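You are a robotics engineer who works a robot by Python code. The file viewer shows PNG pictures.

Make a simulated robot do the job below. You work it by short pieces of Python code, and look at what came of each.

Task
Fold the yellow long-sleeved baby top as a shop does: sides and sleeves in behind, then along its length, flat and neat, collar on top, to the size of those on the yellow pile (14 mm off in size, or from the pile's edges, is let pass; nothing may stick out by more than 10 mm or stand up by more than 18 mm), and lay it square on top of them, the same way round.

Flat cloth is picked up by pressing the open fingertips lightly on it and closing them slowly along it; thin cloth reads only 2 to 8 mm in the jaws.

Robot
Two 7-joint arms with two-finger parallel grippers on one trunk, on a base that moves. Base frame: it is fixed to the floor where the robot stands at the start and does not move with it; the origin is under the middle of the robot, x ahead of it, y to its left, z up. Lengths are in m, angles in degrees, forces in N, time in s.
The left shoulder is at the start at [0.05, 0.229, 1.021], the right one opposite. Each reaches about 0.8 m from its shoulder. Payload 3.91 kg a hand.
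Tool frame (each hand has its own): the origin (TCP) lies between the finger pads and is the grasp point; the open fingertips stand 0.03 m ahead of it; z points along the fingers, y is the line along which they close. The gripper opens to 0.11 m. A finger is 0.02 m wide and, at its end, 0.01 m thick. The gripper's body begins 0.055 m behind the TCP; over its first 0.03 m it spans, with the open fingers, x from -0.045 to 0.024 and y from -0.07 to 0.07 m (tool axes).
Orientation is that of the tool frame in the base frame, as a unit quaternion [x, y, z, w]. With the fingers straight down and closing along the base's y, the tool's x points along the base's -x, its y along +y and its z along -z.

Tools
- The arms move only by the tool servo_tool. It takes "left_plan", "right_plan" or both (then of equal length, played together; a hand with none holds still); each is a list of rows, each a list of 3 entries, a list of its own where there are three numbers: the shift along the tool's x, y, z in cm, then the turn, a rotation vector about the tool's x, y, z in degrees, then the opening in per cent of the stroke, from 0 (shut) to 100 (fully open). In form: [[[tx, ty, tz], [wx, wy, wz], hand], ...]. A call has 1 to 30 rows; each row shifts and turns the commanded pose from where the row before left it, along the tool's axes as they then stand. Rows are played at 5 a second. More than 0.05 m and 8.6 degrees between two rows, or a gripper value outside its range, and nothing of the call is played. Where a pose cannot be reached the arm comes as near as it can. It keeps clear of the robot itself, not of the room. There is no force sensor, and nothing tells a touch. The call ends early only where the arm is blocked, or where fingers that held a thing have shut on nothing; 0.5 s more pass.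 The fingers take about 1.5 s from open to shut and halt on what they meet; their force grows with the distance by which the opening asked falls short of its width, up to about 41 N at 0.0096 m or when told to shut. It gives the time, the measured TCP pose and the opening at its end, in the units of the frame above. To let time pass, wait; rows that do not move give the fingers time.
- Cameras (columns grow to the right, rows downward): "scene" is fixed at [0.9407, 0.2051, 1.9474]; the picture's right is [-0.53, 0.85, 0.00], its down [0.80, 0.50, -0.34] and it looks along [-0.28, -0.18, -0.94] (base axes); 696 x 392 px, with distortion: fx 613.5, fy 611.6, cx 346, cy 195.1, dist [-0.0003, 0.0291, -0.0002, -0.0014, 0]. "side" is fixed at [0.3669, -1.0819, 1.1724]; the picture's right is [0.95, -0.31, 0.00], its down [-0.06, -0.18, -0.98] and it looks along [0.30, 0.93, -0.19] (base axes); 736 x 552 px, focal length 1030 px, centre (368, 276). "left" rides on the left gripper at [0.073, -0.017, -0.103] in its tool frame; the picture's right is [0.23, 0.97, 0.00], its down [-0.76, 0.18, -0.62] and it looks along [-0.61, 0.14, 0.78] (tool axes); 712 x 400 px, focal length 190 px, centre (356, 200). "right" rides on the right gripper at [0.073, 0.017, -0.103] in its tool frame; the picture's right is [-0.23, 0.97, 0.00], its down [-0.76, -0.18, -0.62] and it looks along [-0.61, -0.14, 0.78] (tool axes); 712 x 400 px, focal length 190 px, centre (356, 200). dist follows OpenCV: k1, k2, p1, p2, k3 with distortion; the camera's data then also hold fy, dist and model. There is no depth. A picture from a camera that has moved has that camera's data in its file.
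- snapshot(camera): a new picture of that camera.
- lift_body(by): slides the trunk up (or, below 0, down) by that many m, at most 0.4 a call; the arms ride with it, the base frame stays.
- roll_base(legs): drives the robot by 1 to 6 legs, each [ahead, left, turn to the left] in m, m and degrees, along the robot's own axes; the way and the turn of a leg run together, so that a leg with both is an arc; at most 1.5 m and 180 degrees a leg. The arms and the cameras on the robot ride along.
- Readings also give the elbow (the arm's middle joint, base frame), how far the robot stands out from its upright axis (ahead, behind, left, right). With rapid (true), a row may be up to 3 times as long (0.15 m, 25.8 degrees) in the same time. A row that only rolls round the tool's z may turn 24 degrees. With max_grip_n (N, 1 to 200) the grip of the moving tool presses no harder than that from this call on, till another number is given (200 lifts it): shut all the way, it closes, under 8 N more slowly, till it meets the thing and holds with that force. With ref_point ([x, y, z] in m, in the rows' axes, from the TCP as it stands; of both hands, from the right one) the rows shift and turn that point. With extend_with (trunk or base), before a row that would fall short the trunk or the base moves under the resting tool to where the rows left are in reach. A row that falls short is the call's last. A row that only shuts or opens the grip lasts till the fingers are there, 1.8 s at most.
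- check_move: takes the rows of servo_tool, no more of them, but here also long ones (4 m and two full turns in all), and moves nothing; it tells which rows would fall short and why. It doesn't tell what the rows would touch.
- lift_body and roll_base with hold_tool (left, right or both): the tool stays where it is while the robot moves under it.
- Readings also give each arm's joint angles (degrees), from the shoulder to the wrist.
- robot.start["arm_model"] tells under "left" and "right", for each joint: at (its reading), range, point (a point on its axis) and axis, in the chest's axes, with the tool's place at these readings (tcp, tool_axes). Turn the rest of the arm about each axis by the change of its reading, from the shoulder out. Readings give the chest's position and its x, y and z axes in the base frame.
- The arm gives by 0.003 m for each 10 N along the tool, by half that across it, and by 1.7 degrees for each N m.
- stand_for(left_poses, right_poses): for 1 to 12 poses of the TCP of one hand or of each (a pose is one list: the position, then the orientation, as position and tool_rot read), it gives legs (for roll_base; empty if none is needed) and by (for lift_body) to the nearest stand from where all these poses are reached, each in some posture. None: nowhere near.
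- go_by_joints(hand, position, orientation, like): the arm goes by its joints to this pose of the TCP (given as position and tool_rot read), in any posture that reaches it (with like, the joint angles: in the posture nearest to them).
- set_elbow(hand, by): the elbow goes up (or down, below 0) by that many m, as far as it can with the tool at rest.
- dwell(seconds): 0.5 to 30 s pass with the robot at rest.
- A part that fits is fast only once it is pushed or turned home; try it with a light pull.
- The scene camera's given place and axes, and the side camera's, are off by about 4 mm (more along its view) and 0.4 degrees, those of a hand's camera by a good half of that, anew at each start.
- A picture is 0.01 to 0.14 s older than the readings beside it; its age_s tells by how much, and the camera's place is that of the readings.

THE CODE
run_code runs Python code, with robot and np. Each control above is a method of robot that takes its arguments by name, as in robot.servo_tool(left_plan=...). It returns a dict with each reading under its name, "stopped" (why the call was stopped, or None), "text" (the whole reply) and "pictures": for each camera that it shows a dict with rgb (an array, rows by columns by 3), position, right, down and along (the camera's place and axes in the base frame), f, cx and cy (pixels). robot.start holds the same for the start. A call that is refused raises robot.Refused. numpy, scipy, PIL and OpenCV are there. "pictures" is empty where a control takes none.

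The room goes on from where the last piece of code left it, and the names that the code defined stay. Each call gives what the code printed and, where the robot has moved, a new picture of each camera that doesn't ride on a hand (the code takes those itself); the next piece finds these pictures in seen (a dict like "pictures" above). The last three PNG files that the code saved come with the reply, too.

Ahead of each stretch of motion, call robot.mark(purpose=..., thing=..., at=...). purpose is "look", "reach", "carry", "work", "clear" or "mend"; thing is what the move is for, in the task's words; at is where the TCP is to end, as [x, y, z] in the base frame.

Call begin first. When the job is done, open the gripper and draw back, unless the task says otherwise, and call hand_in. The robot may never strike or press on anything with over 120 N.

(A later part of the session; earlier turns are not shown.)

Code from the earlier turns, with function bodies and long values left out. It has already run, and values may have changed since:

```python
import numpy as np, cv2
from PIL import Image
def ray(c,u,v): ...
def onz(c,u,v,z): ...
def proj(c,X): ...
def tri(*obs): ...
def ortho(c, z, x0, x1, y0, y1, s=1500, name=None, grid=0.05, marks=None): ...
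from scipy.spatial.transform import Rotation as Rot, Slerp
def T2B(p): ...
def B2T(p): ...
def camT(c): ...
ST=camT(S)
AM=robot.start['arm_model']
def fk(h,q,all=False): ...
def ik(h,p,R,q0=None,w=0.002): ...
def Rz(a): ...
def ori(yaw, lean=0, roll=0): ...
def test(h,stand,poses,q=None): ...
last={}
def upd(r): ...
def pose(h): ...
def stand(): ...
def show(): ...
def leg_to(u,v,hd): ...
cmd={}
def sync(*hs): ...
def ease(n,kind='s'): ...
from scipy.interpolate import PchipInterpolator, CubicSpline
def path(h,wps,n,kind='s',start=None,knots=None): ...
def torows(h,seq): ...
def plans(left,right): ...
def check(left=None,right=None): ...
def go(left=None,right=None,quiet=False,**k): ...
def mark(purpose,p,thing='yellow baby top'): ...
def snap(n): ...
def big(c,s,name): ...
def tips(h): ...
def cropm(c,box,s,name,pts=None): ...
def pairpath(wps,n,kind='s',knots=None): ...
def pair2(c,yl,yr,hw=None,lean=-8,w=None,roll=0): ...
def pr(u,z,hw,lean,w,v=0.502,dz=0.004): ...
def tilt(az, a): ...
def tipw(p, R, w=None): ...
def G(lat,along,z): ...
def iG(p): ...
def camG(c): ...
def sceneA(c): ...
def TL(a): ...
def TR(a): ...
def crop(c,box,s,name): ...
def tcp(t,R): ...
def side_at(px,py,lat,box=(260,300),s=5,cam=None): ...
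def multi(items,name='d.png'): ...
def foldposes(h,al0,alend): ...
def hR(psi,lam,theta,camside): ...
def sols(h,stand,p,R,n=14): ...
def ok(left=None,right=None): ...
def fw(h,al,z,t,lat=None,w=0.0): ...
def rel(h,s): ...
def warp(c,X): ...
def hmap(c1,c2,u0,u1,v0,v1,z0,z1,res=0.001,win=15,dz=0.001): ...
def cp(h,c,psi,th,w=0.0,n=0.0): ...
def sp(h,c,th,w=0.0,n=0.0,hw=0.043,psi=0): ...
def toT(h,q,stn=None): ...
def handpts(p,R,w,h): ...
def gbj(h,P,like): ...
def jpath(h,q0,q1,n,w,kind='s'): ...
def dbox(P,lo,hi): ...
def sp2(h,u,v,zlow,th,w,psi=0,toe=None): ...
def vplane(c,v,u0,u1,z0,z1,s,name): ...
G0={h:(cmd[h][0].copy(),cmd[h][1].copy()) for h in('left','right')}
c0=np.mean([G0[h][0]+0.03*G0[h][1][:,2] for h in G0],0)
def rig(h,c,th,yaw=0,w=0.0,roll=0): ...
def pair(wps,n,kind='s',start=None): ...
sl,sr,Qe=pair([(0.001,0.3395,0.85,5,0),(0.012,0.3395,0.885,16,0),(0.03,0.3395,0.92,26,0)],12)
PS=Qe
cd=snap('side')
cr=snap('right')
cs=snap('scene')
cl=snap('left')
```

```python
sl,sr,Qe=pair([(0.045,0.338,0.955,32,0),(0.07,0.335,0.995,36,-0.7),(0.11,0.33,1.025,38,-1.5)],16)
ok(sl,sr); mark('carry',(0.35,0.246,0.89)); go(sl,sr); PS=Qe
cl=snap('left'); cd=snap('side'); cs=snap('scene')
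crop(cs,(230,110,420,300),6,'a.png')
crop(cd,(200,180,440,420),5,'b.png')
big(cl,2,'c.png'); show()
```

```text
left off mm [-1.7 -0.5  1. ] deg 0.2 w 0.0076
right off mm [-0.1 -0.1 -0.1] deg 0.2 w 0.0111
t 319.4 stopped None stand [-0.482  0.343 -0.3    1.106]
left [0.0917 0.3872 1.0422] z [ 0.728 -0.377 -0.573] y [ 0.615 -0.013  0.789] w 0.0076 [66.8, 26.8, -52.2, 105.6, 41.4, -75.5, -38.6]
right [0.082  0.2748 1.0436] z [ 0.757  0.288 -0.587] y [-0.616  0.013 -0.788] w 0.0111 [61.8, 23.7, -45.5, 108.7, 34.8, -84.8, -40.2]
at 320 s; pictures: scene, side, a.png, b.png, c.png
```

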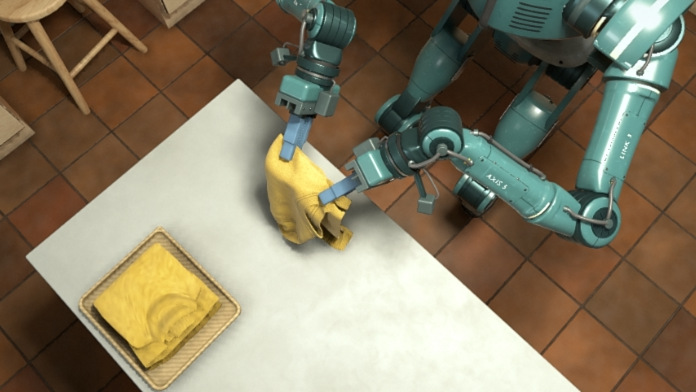

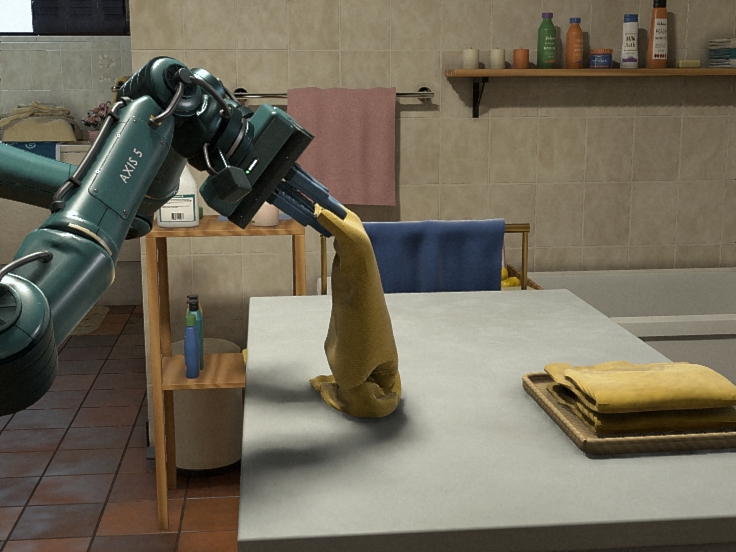

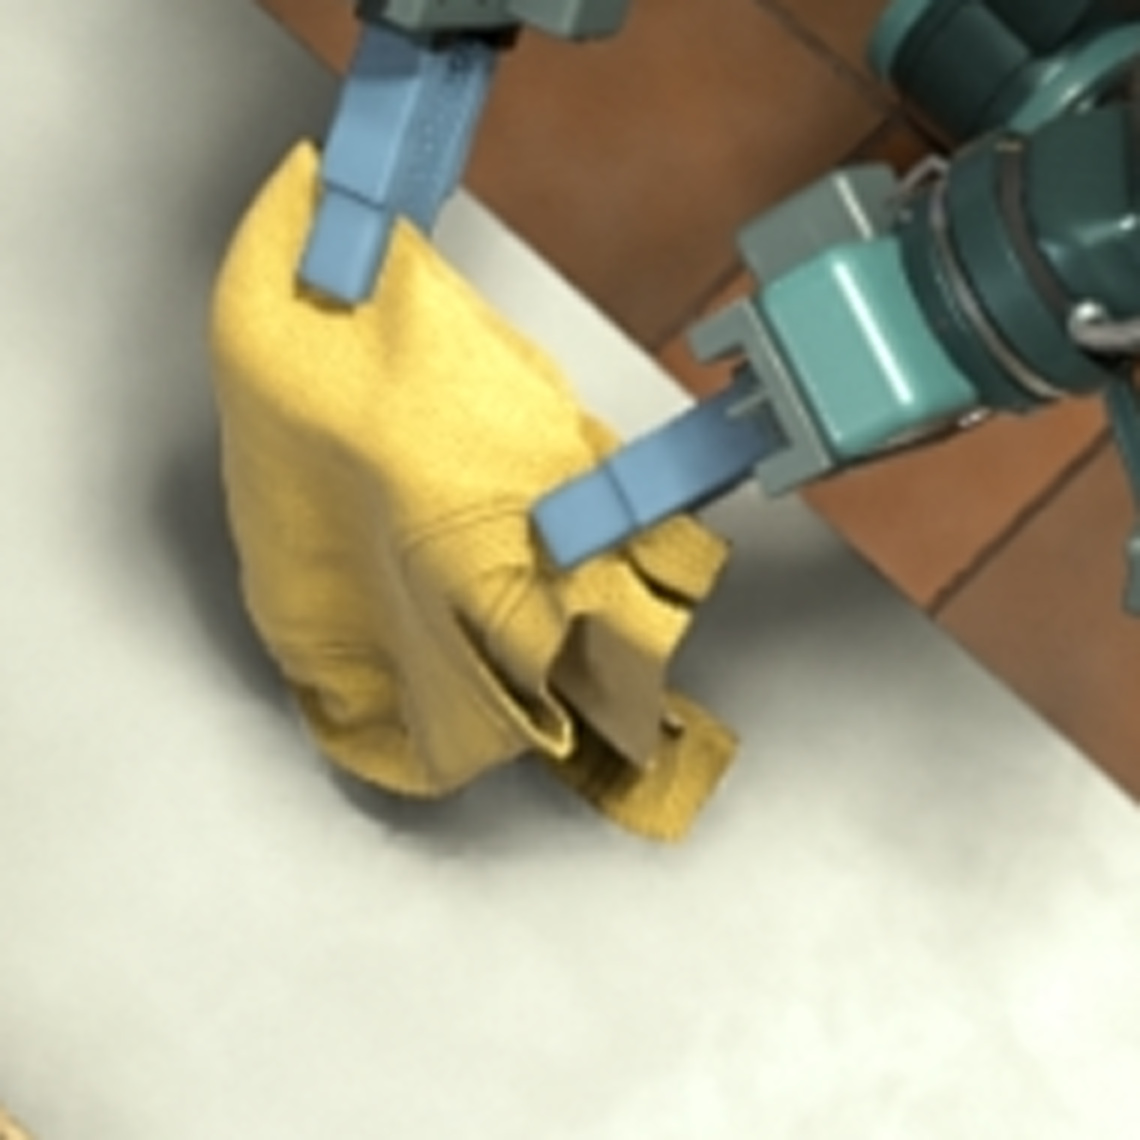

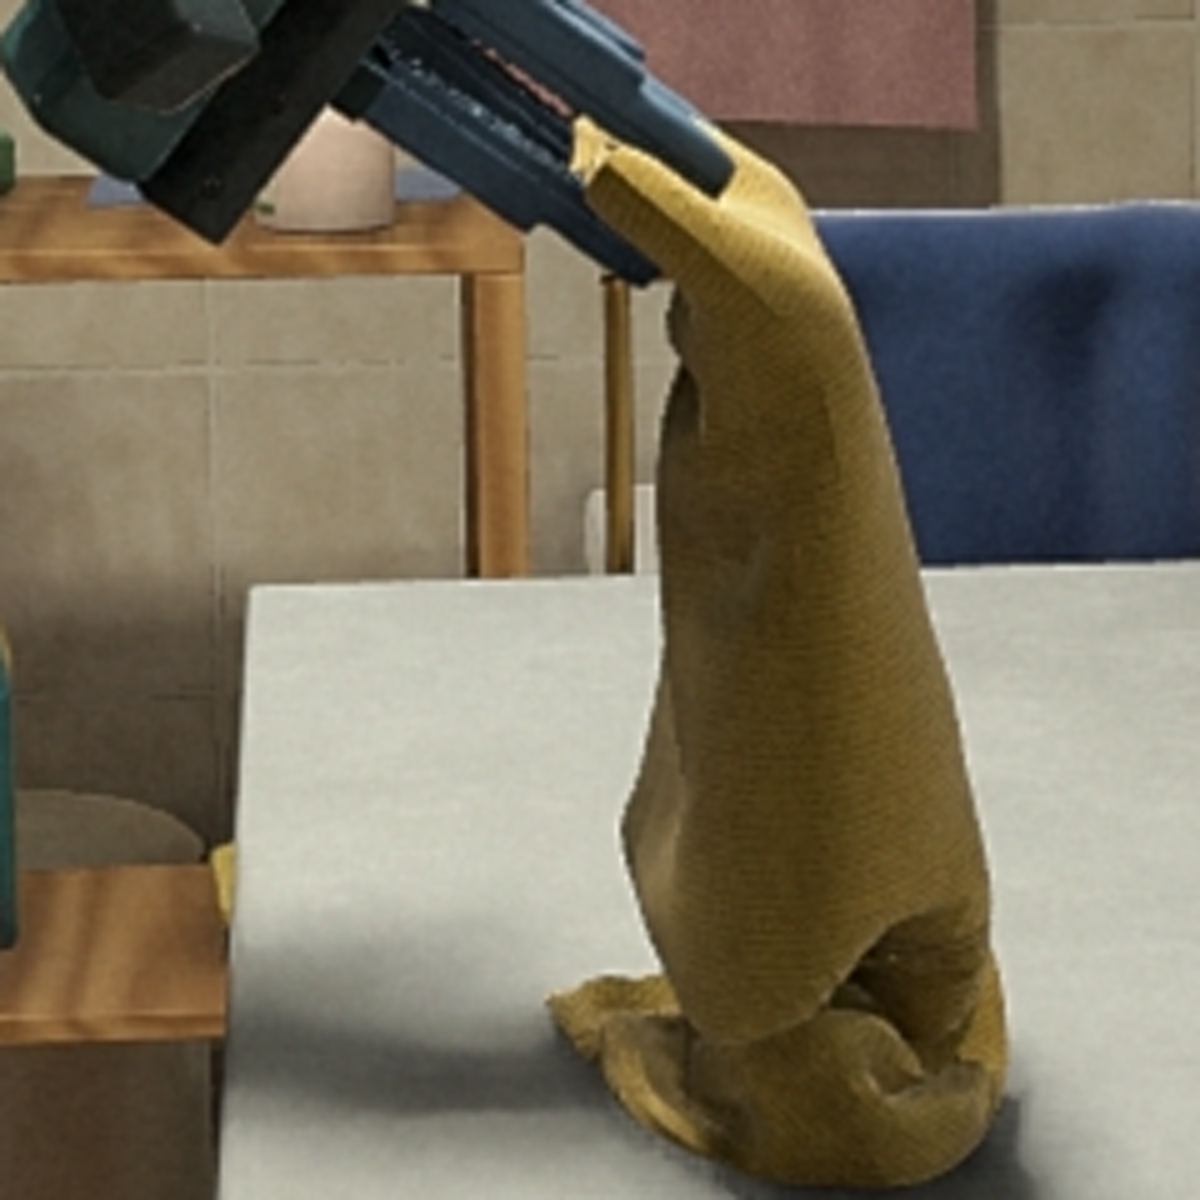

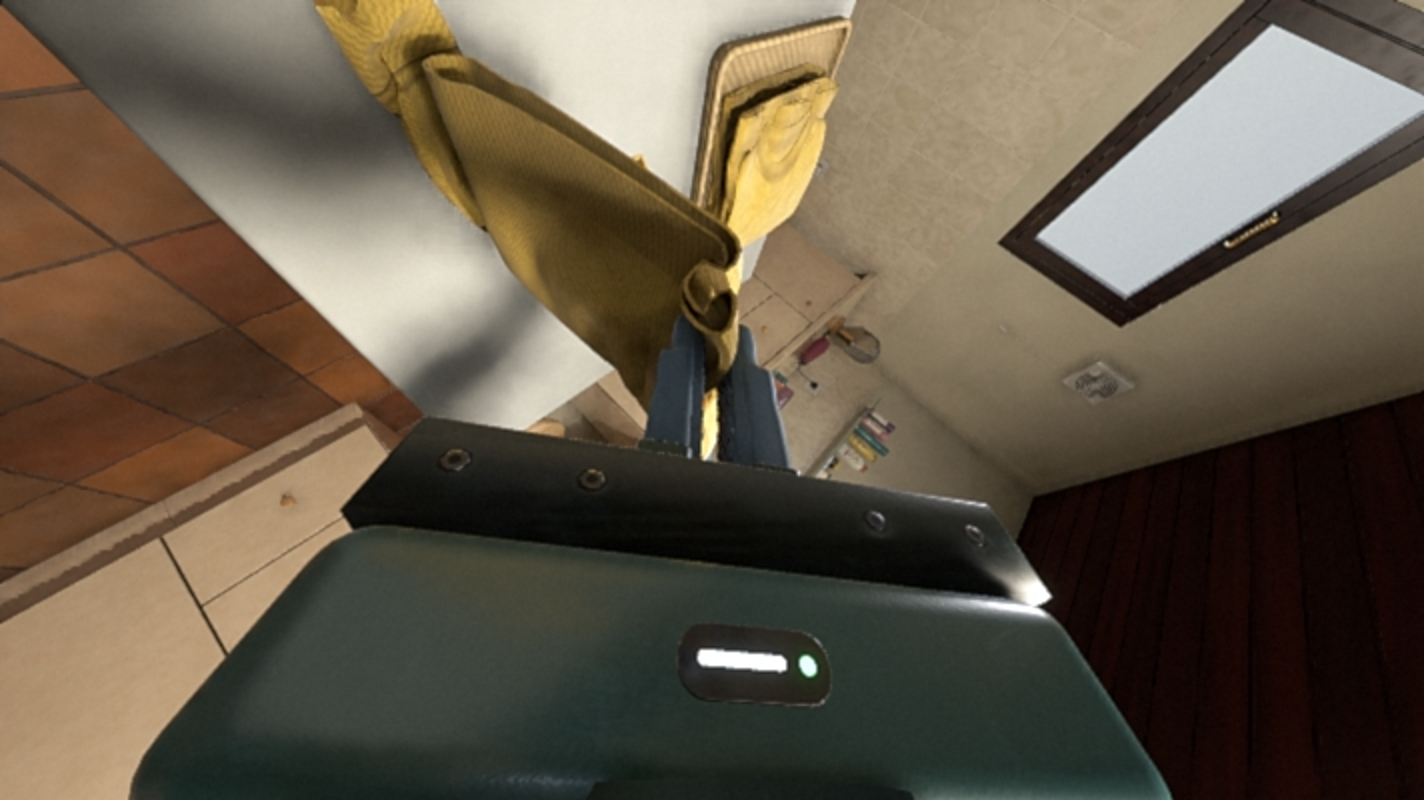

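```python
import os
ortho(sceneA(ST),0.823,-0.05,0.56,-0.08,1.0,1700,'a.png',grid=0.05)
big(ST,2,'b.png')
cr=snap('right'); big(cr,2,'c.png')
print(AM['left']['point'],AM['left']['tcp'],AM['left']['range'])
```

```text
[[0.05, 0.1646, 0.0], [0.05, 0.229, 0.0], [0.0921, 0.2998, 0.0431], [0.2055, 0.453, 0.1487], [0.2788, 0.3929, 0.1737], [0.409, 0.2391, 0.2051], [0.4095, 0.2388, 0.1501]] [0.4105, 0.2382, 0.0151] [[-66.0, 170.0], [-23.0, 147.0], [-147.0, 147.0], [2.0, 144.0], [-164.0, 164.0], [-115.0, 115.0], [-172.0, 172.0]]
at 320 s; pictures: a.png, b.png, c.png
```

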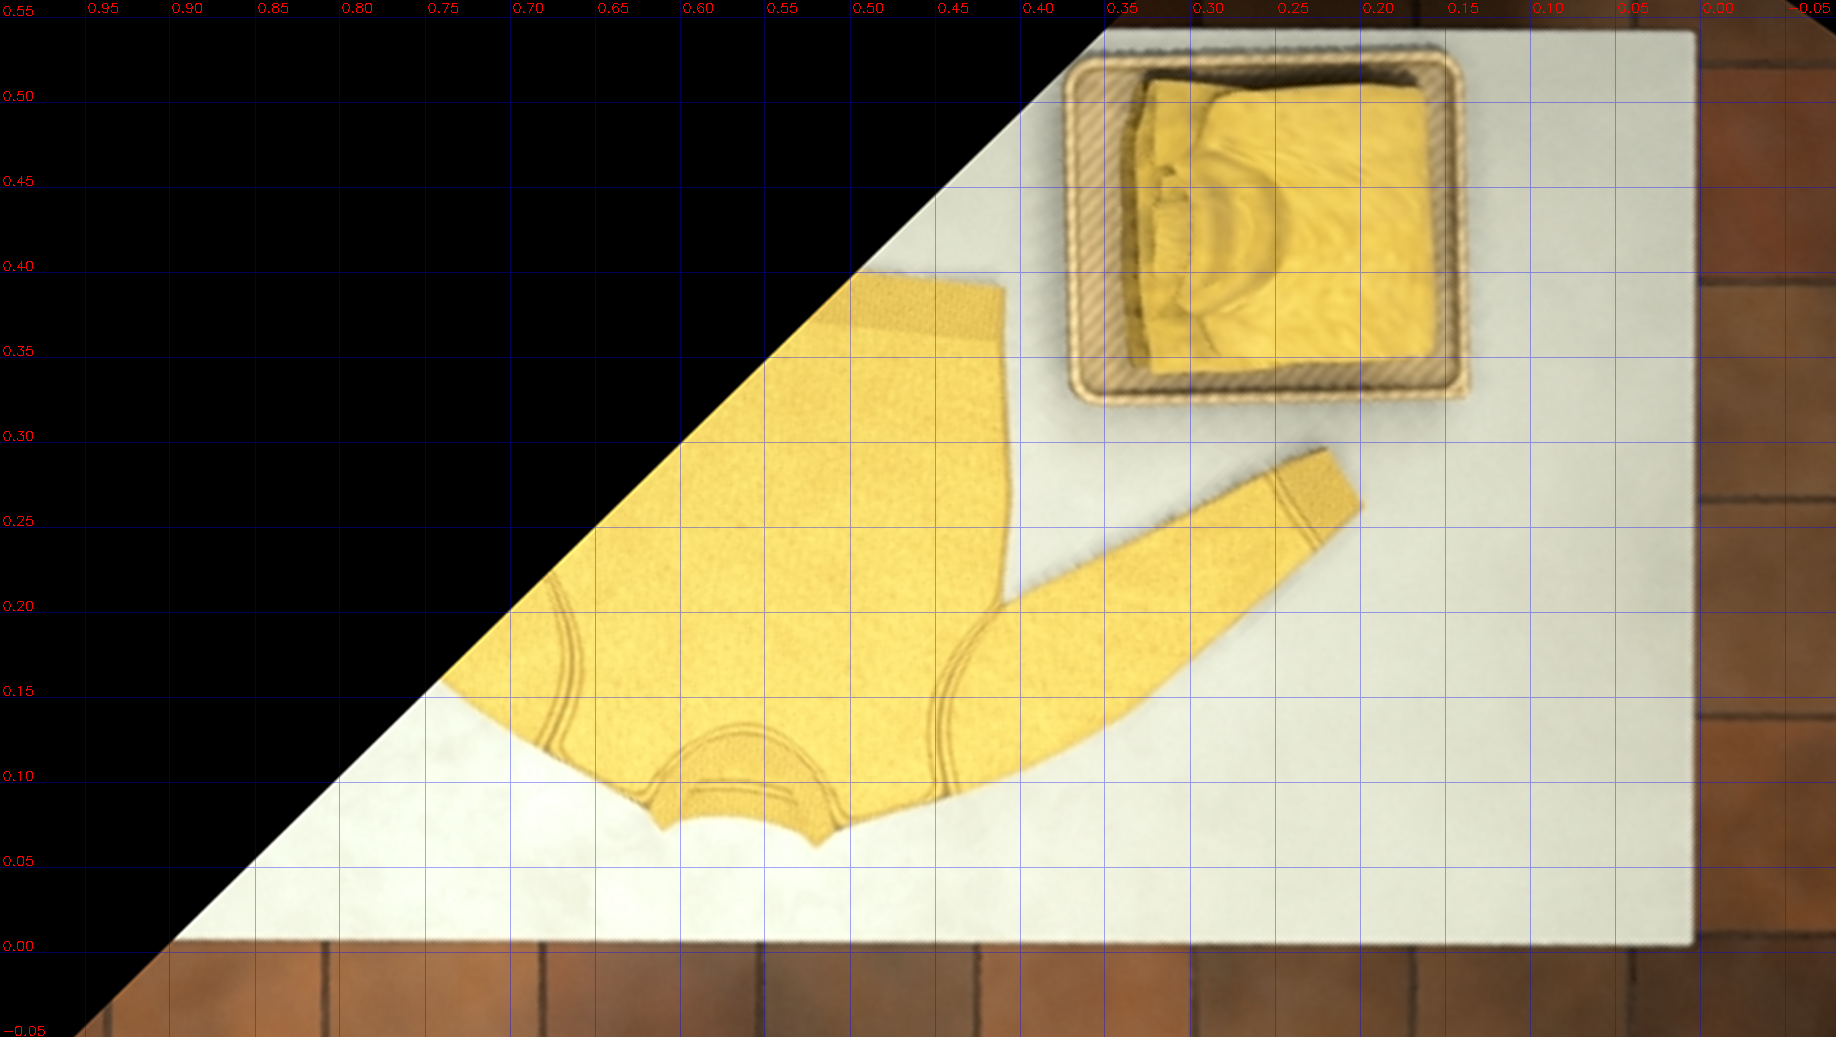

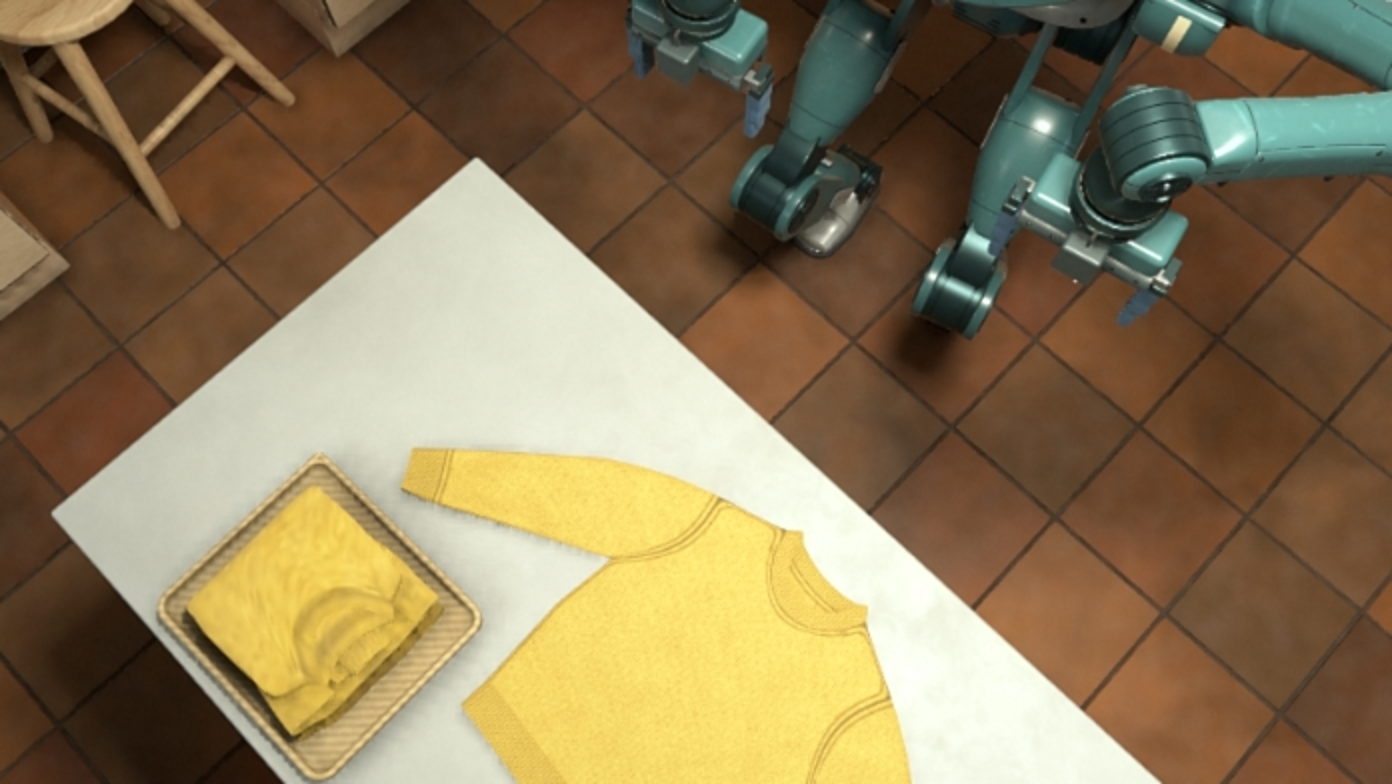

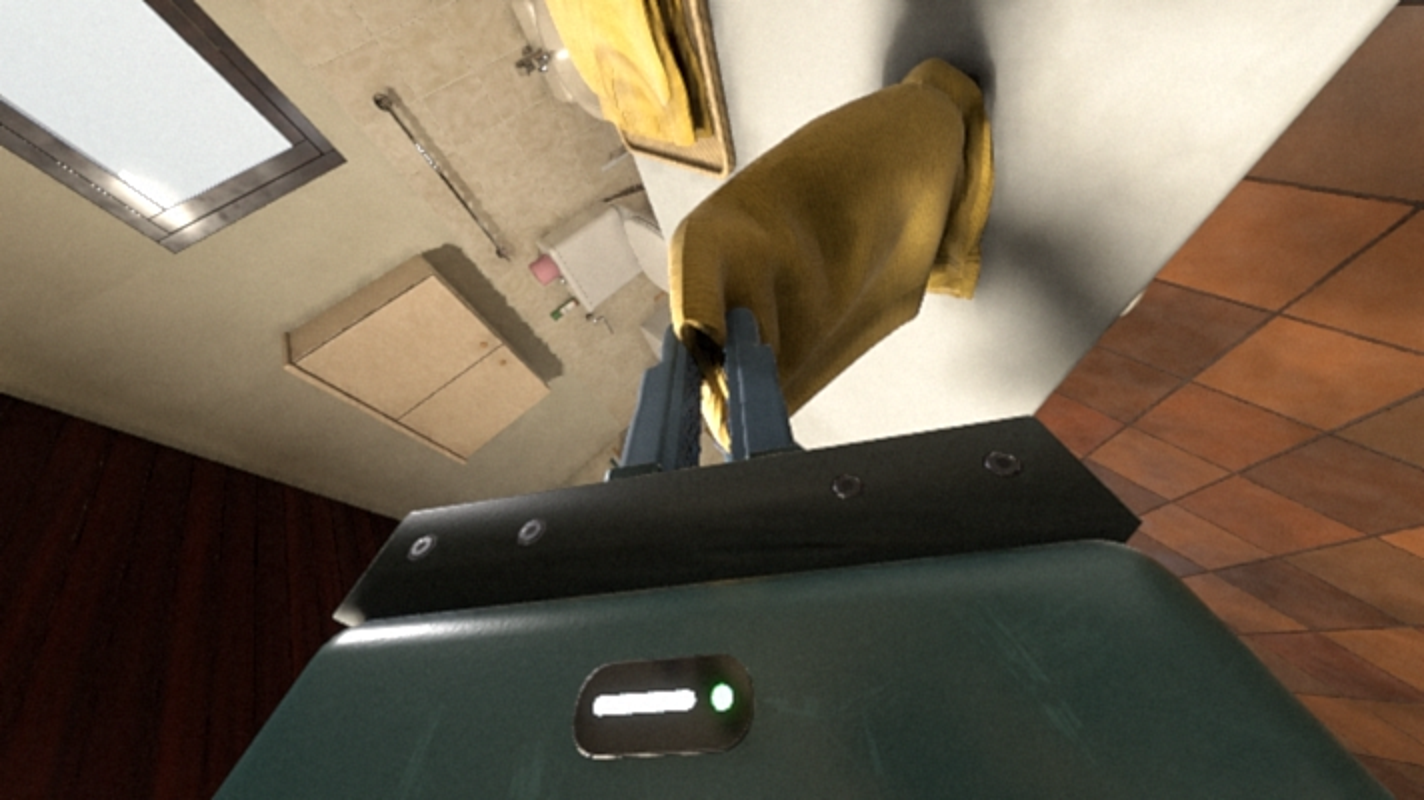

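```python
import linecache,re
cells={int(k[4:]):''.join(v[2]) for k,v in linecache.cache.items() if re.fullmatch(r'code\d+',k)}
print(len(cells))
for i in sorted(cells):
    s=cells[i]
    if 'go(' in s or 'roll_base' in s:
        print(i,len(s),re.findall(r"mark\('(\w+)'",s),re.findall(r"mark\([^\n]*?,'([^']+)'\)",s)[:2])
print({k:v for k,v in last.items() if 'stand' in k or 'out' in k})
```

```text
131
8 1104 [] []
9 2794 [] []
10 889 ['reach'] []
13 326 [] []
14 415 [] []
15 800 ['work'] []
17 409 [] []
18 392 ['work'] []
20 412 ['clear'] []
22 479 ['mend'] ['collar of the yellow baby top']
23 307 [] []
24 599 ['reach'] ['left cuff of the yellow baby top']
25 74 [] []
26 193 [] []
27 470 ['work'] ['left sleeve of the yellow baby top']
29 250 ['mend'] ['left sleeve of the yellow baby top']
32 377 ['mend'] ['left sleeve of the yellow baby top']
35 474 ['mend'] ['left sleeve of the yellow baby top']
36 574 ['clear'] ['left sleeve of the yellow baby top']
37 311 ['reach'] ['left sleeve of the yellow baby top']
38 182 [] []
39 520 ['reach'] ['left side of the yellow baby top']
40 563 [] []
41 1025 ['work'] ['left side of the yellow baby top']
43 846 ['clear'] ['left side of the yellow baby top']
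44 518 ['reach'] ['left cuff of the yellow baby top']
46 537 [] []
47 432 ['work'] ['left sleeve of the yellow baby top']
48 434 ['reach'] ['left shoulder of the yellow baby top']
49 597 ['work'] ['left shoulder of the yellow baby top']
50 697 ['clear'] ['left sleeve of the yellow baby top']
51 836 ['work'] ['left sleeve of the yellow baby top']
52 598 ['reach'] ['right side of the yellow baby top']
53 476 [] []
54 433 [] []
57 608 ['reach'] ['right side of the yellow baby top']
59 243 ['work'] ['right side of the yellow baby top']
63 289 ['clear'] ['right side of the yellow baby top']
65 772 ['reach'] ['right cuff of the yellow baby top']
66 285 ['work'] ['right sleeve of the yellow baby top']
68 608 ['clear'] ['right cuff of the yellow baby top']
72 694 ['work'] ['right sleeve of the yellow baby top']
73 549 ['mend'] ['right sleeve of the yellow baby top']
74 640 ['work'] ['right sleeve of the yellow baby top']
75 635 ['work'] ['right cuff of the yellow baby top']
76 724 ['clear'] ['right cuff of the yellow baby top']
77 862 ['work'] ['right sleeve of the yellow baby top']
81 290 ['reach'] ['shoulders of the yellow baby top']
82 646 ['reach'] ['shoulders of the yellow baby top']
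84 1027 [] []
86 780 ['mend'] ['right shoulder of the yellow baby top']
87 542 ['reach'] ['right shoulder of the yellow baby top']
88 812 ['work'] ['collar half of the yellow baby top']
90 787 ['work'] ['collar half of the yellow baby top']
92 466 [] []
93 684 ['mend'] ['collar half of the yellow baby top']
94 740 ['clear'] ['shoulders of the yellow baby top']
96 920 ['work'] ['fold of the yellow baby top']
99 879 ['reach', 'carry'] ['folded yellow baby top', 'folded yellow baby top']
101 765 ['reach'] ['folded yellow baby top']
102 471 ['carry'] ['folded yellow baby top']
105 549 ['reach'] ['folded yellow baby top']
108 166 [] []
110 500 [] []
112 1188 ['reach'] ['folded yellow baby top']
113 546 [] []
114 561 [] []
115 928 [] []
117 396 ['mend'] ['hem corner of the yellow baby top']
120 357 ['reach'] []
121 301 ['reach'] []
122 352 ['reach'] []
124 205 ['carry'] []
126 309 ['carry'] []
130 382 [] []
{'stands out': [0.6, 0.3, 0.42, 0.41], "left joints allow a turn about the tool's z of": [200.0, -200.0], "right joints allow a turn about the tool's z of": [170.0, -200.0], 'right hand out of reach, approached as far as the arm can': 'row 5 (row 5: joint 4 at its end (1 is at the shoulder); short by 0.008 m and 0.0 degrees)'}
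at 320 s; pictures: none, as the robot has not moved
```

```python
def pc(ids):
    for i in ids:
        print('#---',i); print('\n'.join(l for l in cells[i].split('\n') if not re.match(r'\s*(ortho|crop|big|multi|cropm|cs=snap|cl=snap|cr=snap|cd=snap)',l)))
pc([52,53,54,56,57,58,59,63,64,65,66,68])
```

```text
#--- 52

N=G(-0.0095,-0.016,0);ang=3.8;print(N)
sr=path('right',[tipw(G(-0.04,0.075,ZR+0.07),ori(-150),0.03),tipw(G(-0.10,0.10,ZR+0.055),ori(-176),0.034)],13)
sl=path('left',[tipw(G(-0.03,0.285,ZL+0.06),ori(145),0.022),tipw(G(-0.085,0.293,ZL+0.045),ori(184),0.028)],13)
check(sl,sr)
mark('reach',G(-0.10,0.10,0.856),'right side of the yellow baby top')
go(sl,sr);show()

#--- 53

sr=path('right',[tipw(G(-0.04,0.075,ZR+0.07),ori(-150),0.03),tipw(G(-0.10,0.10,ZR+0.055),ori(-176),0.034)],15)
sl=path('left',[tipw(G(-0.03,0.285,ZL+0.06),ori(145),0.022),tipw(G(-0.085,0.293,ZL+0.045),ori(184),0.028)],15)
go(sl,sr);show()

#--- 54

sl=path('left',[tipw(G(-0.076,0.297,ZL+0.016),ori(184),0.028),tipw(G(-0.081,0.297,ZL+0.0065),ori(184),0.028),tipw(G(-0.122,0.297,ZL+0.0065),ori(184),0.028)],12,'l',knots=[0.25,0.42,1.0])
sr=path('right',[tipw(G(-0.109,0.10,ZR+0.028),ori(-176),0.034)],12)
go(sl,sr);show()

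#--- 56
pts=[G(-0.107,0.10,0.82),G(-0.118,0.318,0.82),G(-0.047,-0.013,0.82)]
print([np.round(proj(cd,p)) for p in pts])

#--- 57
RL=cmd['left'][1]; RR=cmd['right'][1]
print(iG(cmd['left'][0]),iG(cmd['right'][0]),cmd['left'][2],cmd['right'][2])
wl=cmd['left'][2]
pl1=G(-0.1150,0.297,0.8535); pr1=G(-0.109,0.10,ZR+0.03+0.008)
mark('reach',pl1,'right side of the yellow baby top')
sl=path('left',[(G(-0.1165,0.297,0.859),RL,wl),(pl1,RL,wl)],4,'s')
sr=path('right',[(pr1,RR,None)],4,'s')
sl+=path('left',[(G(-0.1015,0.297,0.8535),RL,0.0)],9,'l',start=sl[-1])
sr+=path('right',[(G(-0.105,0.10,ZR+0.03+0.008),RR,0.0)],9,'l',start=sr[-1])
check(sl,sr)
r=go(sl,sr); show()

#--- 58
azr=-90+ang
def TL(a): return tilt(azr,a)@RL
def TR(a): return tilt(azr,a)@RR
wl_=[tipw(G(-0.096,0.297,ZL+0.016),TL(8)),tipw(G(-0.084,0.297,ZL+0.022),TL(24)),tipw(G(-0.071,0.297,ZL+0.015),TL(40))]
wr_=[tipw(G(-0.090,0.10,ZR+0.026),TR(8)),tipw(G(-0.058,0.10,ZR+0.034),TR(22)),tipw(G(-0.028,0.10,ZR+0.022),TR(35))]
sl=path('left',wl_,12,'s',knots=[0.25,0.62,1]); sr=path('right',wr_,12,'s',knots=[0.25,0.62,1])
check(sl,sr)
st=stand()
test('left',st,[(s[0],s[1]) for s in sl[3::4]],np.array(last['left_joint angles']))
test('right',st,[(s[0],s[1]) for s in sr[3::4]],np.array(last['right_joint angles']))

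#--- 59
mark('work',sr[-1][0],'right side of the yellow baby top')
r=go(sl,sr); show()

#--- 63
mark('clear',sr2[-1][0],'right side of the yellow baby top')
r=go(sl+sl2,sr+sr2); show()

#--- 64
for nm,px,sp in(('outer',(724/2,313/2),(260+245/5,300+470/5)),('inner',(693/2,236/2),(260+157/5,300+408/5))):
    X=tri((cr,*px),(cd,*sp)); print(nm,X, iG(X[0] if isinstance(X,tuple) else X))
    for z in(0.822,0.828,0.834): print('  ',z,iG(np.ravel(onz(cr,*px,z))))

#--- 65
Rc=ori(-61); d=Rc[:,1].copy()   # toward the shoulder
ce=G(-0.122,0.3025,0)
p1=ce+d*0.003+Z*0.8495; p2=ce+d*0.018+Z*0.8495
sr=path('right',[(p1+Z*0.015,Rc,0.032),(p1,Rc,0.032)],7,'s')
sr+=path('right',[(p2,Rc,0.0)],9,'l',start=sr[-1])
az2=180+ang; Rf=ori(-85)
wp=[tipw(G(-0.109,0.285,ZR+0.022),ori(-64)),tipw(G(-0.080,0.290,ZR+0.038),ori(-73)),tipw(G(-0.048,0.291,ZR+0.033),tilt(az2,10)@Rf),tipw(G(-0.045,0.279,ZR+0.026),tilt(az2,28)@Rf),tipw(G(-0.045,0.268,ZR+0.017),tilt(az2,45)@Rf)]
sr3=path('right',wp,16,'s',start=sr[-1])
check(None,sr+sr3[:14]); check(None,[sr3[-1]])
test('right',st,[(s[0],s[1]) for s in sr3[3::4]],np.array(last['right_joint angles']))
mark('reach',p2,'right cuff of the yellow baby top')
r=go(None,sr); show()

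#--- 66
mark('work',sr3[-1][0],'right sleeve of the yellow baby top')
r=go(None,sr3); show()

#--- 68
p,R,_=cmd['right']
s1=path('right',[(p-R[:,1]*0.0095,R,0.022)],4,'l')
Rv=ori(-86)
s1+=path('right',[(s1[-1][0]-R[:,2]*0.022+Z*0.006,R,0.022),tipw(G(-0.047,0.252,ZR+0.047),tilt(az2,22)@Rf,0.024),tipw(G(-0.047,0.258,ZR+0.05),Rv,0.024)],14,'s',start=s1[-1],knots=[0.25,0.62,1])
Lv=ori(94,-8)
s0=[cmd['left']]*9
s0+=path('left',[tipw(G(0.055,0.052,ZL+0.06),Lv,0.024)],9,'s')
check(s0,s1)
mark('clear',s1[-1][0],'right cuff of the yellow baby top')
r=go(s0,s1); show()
at 320 s; pictures: none, as the robot has not moved
```

```python
pc([81,82,84,86,87,88,90,92,93,94])
```

```text
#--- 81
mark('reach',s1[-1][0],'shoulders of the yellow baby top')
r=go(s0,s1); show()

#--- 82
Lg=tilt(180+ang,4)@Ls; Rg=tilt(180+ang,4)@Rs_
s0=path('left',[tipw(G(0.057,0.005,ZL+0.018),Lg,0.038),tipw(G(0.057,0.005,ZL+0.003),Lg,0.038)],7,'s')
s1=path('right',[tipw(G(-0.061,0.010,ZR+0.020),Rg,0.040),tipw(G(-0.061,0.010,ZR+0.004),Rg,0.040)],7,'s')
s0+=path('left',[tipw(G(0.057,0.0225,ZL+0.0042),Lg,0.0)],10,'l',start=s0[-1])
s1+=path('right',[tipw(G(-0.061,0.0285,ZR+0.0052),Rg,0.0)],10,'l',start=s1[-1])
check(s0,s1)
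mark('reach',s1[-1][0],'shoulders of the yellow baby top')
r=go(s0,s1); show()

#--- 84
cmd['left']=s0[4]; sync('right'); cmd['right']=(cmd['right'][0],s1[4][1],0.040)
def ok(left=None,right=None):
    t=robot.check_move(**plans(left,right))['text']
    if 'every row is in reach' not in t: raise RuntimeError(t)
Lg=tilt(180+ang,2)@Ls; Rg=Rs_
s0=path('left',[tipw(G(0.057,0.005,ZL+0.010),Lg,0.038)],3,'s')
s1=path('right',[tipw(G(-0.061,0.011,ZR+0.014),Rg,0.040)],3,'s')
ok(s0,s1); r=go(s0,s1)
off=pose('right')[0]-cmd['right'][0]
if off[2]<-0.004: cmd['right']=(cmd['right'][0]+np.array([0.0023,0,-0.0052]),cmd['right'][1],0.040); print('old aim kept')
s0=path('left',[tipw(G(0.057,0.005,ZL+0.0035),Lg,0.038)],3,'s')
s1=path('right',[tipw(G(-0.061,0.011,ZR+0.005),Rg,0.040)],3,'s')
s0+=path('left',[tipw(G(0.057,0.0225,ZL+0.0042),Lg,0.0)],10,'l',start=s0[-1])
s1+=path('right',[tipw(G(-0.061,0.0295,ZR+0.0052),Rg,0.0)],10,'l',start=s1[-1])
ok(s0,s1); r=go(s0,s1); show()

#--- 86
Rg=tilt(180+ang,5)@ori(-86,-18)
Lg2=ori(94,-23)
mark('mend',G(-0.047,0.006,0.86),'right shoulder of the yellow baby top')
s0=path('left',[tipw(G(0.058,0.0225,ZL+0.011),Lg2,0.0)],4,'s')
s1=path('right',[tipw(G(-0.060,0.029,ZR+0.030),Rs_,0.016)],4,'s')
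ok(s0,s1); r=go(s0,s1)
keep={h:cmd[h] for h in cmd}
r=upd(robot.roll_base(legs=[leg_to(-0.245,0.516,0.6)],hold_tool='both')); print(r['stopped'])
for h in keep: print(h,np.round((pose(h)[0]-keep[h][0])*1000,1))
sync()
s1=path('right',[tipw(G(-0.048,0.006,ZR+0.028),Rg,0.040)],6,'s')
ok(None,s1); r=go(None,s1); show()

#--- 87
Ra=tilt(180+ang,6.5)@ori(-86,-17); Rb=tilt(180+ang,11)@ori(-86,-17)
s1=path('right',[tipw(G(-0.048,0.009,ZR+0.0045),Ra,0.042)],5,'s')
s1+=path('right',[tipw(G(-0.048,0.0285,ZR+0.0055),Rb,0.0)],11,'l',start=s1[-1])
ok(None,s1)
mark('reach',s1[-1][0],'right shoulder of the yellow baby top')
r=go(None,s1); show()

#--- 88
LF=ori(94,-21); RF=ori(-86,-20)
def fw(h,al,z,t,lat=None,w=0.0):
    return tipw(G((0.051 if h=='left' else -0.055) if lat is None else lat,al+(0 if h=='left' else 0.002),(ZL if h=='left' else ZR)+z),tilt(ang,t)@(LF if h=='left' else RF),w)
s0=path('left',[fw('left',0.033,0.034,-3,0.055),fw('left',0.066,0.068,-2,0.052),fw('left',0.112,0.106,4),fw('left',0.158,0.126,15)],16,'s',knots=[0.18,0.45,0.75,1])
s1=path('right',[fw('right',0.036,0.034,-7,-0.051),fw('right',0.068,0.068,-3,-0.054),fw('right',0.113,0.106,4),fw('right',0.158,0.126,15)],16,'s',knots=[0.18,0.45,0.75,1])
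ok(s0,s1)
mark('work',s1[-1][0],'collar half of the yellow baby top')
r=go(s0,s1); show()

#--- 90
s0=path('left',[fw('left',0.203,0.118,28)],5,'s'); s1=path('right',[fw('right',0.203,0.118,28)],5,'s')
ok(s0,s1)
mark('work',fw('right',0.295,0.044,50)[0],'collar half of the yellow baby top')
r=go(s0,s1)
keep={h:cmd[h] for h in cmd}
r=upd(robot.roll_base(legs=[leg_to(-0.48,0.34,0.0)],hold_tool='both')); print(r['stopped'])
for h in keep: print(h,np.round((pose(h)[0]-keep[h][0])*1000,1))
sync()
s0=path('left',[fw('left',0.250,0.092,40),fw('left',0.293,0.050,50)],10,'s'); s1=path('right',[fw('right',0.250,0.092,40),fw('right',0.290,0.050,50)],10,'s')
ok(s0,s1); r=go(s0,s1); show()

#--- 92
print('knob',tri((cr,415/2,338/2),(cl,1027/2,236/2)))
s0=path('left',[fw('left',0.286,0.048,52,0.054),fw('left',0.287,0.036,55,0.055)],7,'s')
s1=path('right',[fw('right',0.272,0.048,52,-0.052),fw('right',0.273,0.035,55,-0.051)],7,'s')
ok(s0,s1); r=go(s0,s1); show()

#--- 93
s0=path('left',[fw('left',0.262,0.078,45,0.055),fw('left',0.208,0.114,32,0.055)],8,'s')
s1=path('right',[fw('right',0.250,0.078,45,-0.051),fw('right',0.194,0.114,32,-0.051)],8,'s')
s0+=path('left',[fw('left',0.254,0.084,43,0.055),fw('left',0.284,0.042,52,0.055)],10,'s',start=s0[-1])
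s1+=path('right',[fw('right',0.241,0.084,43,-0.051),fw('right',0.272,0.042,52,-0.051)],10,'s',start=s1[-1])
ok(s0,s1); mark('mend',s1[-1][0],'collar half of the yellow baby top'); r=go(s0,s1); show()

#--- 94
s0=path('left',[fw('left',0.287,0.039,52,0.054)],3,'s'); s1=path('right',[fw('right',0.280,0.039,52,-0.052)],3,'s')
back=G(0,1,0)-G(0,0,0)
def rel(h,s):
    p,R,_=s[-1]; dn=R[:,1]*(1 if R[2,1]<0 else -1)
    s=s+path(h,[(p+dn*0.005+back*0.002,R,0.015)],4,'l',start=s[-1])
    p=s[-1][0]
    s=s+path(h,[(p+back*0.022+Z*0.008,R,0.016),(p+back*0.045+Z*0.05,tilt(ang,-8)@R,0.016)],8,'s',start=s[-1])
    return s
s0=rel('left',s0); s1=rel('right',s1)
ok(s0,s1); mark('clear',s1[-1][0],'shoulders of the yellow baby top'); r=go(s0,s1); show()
at 320 s; pictures: none, as the robot has not moved
```

```python
pc([39,40,41,43,44,46,47,48,49,50,51])
fs=sorted(os.listdir('pics')); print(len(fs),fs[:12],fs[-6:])
```

```text
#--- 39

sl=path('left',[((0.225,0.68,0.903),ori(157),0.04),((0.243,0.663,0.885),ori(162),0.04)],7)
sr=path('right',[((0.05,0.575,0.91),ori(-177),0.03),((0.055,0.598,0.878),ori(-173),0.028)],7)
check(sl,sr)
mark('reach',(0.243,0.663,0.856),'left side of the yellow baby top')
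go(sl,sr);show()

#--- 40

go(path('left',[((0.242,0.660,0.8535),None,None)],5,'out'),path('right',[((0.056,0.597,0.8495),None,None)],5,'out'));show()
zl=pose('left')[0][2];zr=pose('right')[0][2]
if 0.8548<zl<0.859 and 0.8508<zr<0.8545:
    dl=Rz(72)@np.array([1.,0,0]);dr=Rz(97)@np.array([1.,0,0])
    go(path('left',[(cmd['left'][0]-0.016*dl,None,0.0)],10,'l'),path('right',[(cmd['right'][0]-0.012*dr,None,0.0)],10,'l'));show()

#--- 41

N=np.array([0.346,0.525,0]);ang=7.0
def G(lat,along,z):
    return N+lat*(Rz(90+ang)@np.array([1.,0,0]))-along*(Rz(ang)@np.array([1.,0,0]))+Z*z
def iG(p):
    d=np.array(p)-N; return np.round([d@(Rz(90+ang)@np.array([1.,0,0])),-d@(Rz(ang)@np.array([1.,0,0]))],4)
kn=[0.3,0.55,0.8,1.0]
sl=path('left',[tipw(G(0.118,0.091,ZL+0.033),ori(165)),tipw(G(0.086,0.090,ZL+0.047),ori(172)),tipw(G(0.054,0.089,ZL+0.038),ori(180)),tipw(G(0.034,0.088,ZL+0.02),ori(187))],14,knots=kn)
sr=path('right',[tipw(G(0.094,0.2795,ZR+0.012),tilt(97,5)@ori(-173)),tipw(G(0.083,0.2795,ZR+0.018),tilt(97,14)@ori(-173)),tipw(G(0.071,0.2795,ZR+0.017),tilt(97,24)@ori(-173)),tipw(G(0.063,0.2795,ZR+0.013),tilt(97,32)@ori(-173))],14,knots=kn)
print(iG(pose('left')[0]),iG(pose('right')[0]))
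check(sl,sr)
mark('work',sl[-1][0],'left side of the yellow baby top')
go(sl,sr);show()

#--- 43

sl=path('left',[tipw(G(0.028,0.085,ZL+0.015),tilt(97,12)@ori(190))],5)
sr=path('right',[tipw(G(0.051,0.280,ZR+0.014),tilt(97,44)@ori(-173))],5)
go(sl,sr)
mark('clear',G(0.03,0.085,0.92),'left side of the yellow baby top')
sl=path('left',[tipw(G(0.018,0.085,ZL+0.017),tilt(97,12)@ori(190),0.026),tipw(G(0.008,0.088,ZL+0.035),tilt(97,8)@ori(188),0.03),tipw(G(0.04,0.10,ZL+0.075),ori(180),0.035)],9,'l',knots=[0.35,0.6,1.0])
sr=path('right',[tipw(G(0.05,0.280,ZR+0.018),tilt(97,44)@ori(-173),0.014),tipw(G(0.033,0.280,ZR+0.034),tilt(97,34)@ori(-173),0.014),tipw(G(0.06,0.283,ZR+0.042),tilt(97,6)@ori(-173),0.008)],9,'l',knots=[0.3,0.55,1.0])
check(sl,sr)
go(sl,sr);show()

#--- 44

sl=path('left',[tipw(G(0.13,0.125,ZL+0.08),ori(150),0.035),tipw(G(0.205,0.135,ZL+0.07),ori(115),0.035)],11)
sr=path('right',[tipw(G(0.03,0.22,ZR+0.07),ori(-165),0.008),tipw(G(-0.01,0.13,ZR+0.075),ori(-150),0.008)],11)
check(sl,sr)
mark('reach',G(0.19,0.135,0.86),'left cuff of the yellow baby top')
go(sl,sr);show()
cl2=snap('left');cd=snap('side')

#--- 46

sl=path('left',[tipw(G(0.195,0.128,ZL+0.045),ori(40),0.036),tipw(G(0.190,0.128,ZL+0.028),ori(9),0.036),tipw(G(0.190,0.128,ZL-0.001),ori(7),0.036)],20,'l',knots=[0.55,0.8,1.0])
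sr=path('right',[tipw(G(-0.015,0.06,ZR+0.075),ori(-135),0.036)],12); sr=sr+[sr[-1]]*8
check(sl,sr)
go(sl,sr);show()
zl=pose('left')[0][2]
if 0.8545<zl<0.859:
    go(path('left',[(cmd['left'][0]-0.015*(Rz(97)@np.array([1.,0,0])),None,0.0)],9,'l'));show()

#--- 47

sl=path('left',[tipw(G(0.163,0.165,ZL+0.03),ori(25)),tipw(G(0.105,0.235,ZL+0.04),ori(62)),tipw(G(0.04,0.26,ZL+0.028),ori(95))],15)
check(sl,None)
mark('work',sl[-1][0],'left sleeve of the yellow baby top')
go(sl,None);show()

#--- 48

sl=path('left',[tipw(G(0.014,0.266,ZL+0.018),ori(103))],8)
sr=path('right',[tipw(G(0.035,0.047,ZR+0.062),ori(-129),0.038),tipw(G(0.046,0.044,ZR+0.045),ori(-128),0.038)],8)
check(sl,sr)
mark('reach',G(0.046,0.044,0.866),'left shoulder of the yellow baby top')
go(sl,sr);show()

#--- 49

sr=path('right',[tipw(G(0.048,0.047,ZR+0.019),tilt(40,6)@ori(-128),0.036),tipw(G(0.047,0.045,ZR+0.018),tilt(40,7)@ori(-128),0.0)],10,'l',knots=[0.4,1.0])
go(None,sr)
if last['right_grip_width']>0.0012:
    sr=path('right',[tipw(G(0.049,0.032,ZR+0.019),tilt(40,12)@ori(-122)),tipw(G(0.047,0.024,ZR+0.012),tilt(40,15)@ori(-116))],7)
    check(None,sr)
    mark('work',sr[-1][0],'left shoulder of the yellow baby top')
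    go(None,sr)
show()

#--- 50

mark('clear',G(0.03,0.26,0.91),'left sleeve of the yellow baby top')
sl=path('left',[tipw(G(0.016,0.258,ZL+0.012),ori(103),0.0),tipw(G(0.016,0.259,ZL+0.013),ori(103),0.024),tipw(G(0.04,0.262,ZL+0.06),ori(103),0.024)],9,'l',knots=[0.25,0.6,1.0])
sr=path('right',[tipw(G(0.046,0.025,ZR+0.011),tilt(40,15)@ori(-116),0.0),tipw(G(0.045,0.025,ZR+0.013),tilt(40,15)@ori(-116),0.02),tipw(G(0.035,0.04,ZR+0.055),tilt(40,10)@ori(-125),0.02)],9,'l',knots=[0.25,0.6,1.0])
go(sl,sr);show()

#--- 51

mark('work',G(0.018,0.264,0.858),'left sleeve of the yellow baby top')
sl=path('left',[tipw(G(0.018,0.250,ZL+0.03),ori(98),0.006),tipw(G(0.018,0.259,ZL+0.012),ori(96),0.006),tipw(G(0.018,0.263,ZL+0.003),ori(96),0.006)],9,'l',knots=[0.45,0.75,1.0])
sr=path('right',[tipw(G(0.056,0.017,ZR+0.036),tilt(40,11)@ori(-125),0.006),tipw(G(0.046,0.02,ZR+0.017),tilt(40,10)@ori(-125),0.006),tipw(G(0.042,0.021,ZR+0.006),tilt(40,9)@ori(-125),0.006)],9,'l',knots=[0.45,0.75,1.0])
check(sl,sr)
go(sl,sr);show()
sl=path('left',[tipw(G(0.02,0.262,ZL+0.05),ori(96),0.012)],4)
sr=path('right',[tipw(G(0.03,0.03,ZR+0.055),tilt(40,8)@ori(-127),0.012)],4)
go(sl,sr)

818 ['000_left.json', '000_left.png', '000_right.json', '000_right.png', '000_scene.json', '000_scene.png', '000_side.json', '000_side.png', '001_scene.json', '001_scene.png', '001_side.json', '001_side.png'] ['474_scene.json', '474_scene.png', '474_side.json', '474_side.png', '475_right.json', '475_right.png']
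at 320 s; pictures: none, as the robot has not moved
```

```python
sc=[f for f in fs if f.endswith('_scene.png')]; print(len(sc))
def oldc(f):
    c=dict(cs); c['rgb']=np.array(Image.open('pics/'+f).convert('RGB')); return c
idx=np.linspace(30,len(sc)*0.72,24).astype(int)
W=Image.new('RGB',(6*320,4*320))
for k,i in enumerate(idx):
    im=ortho(sceneA(oldc(sc[i])),0.826,0.0,0.45,0.28,0.73,711,None,grid=0); im=np.ascontiguousarray(im); cv2.putText(im,sc[i][:3],(4,20),0,0.6,(255,0,0),2)
    W.paste(Image.fromarray(im),((k%6)*320,(k//6)*320))
W.save('a.png')
```

```text
134
at 320 s; pictures: a.png
```

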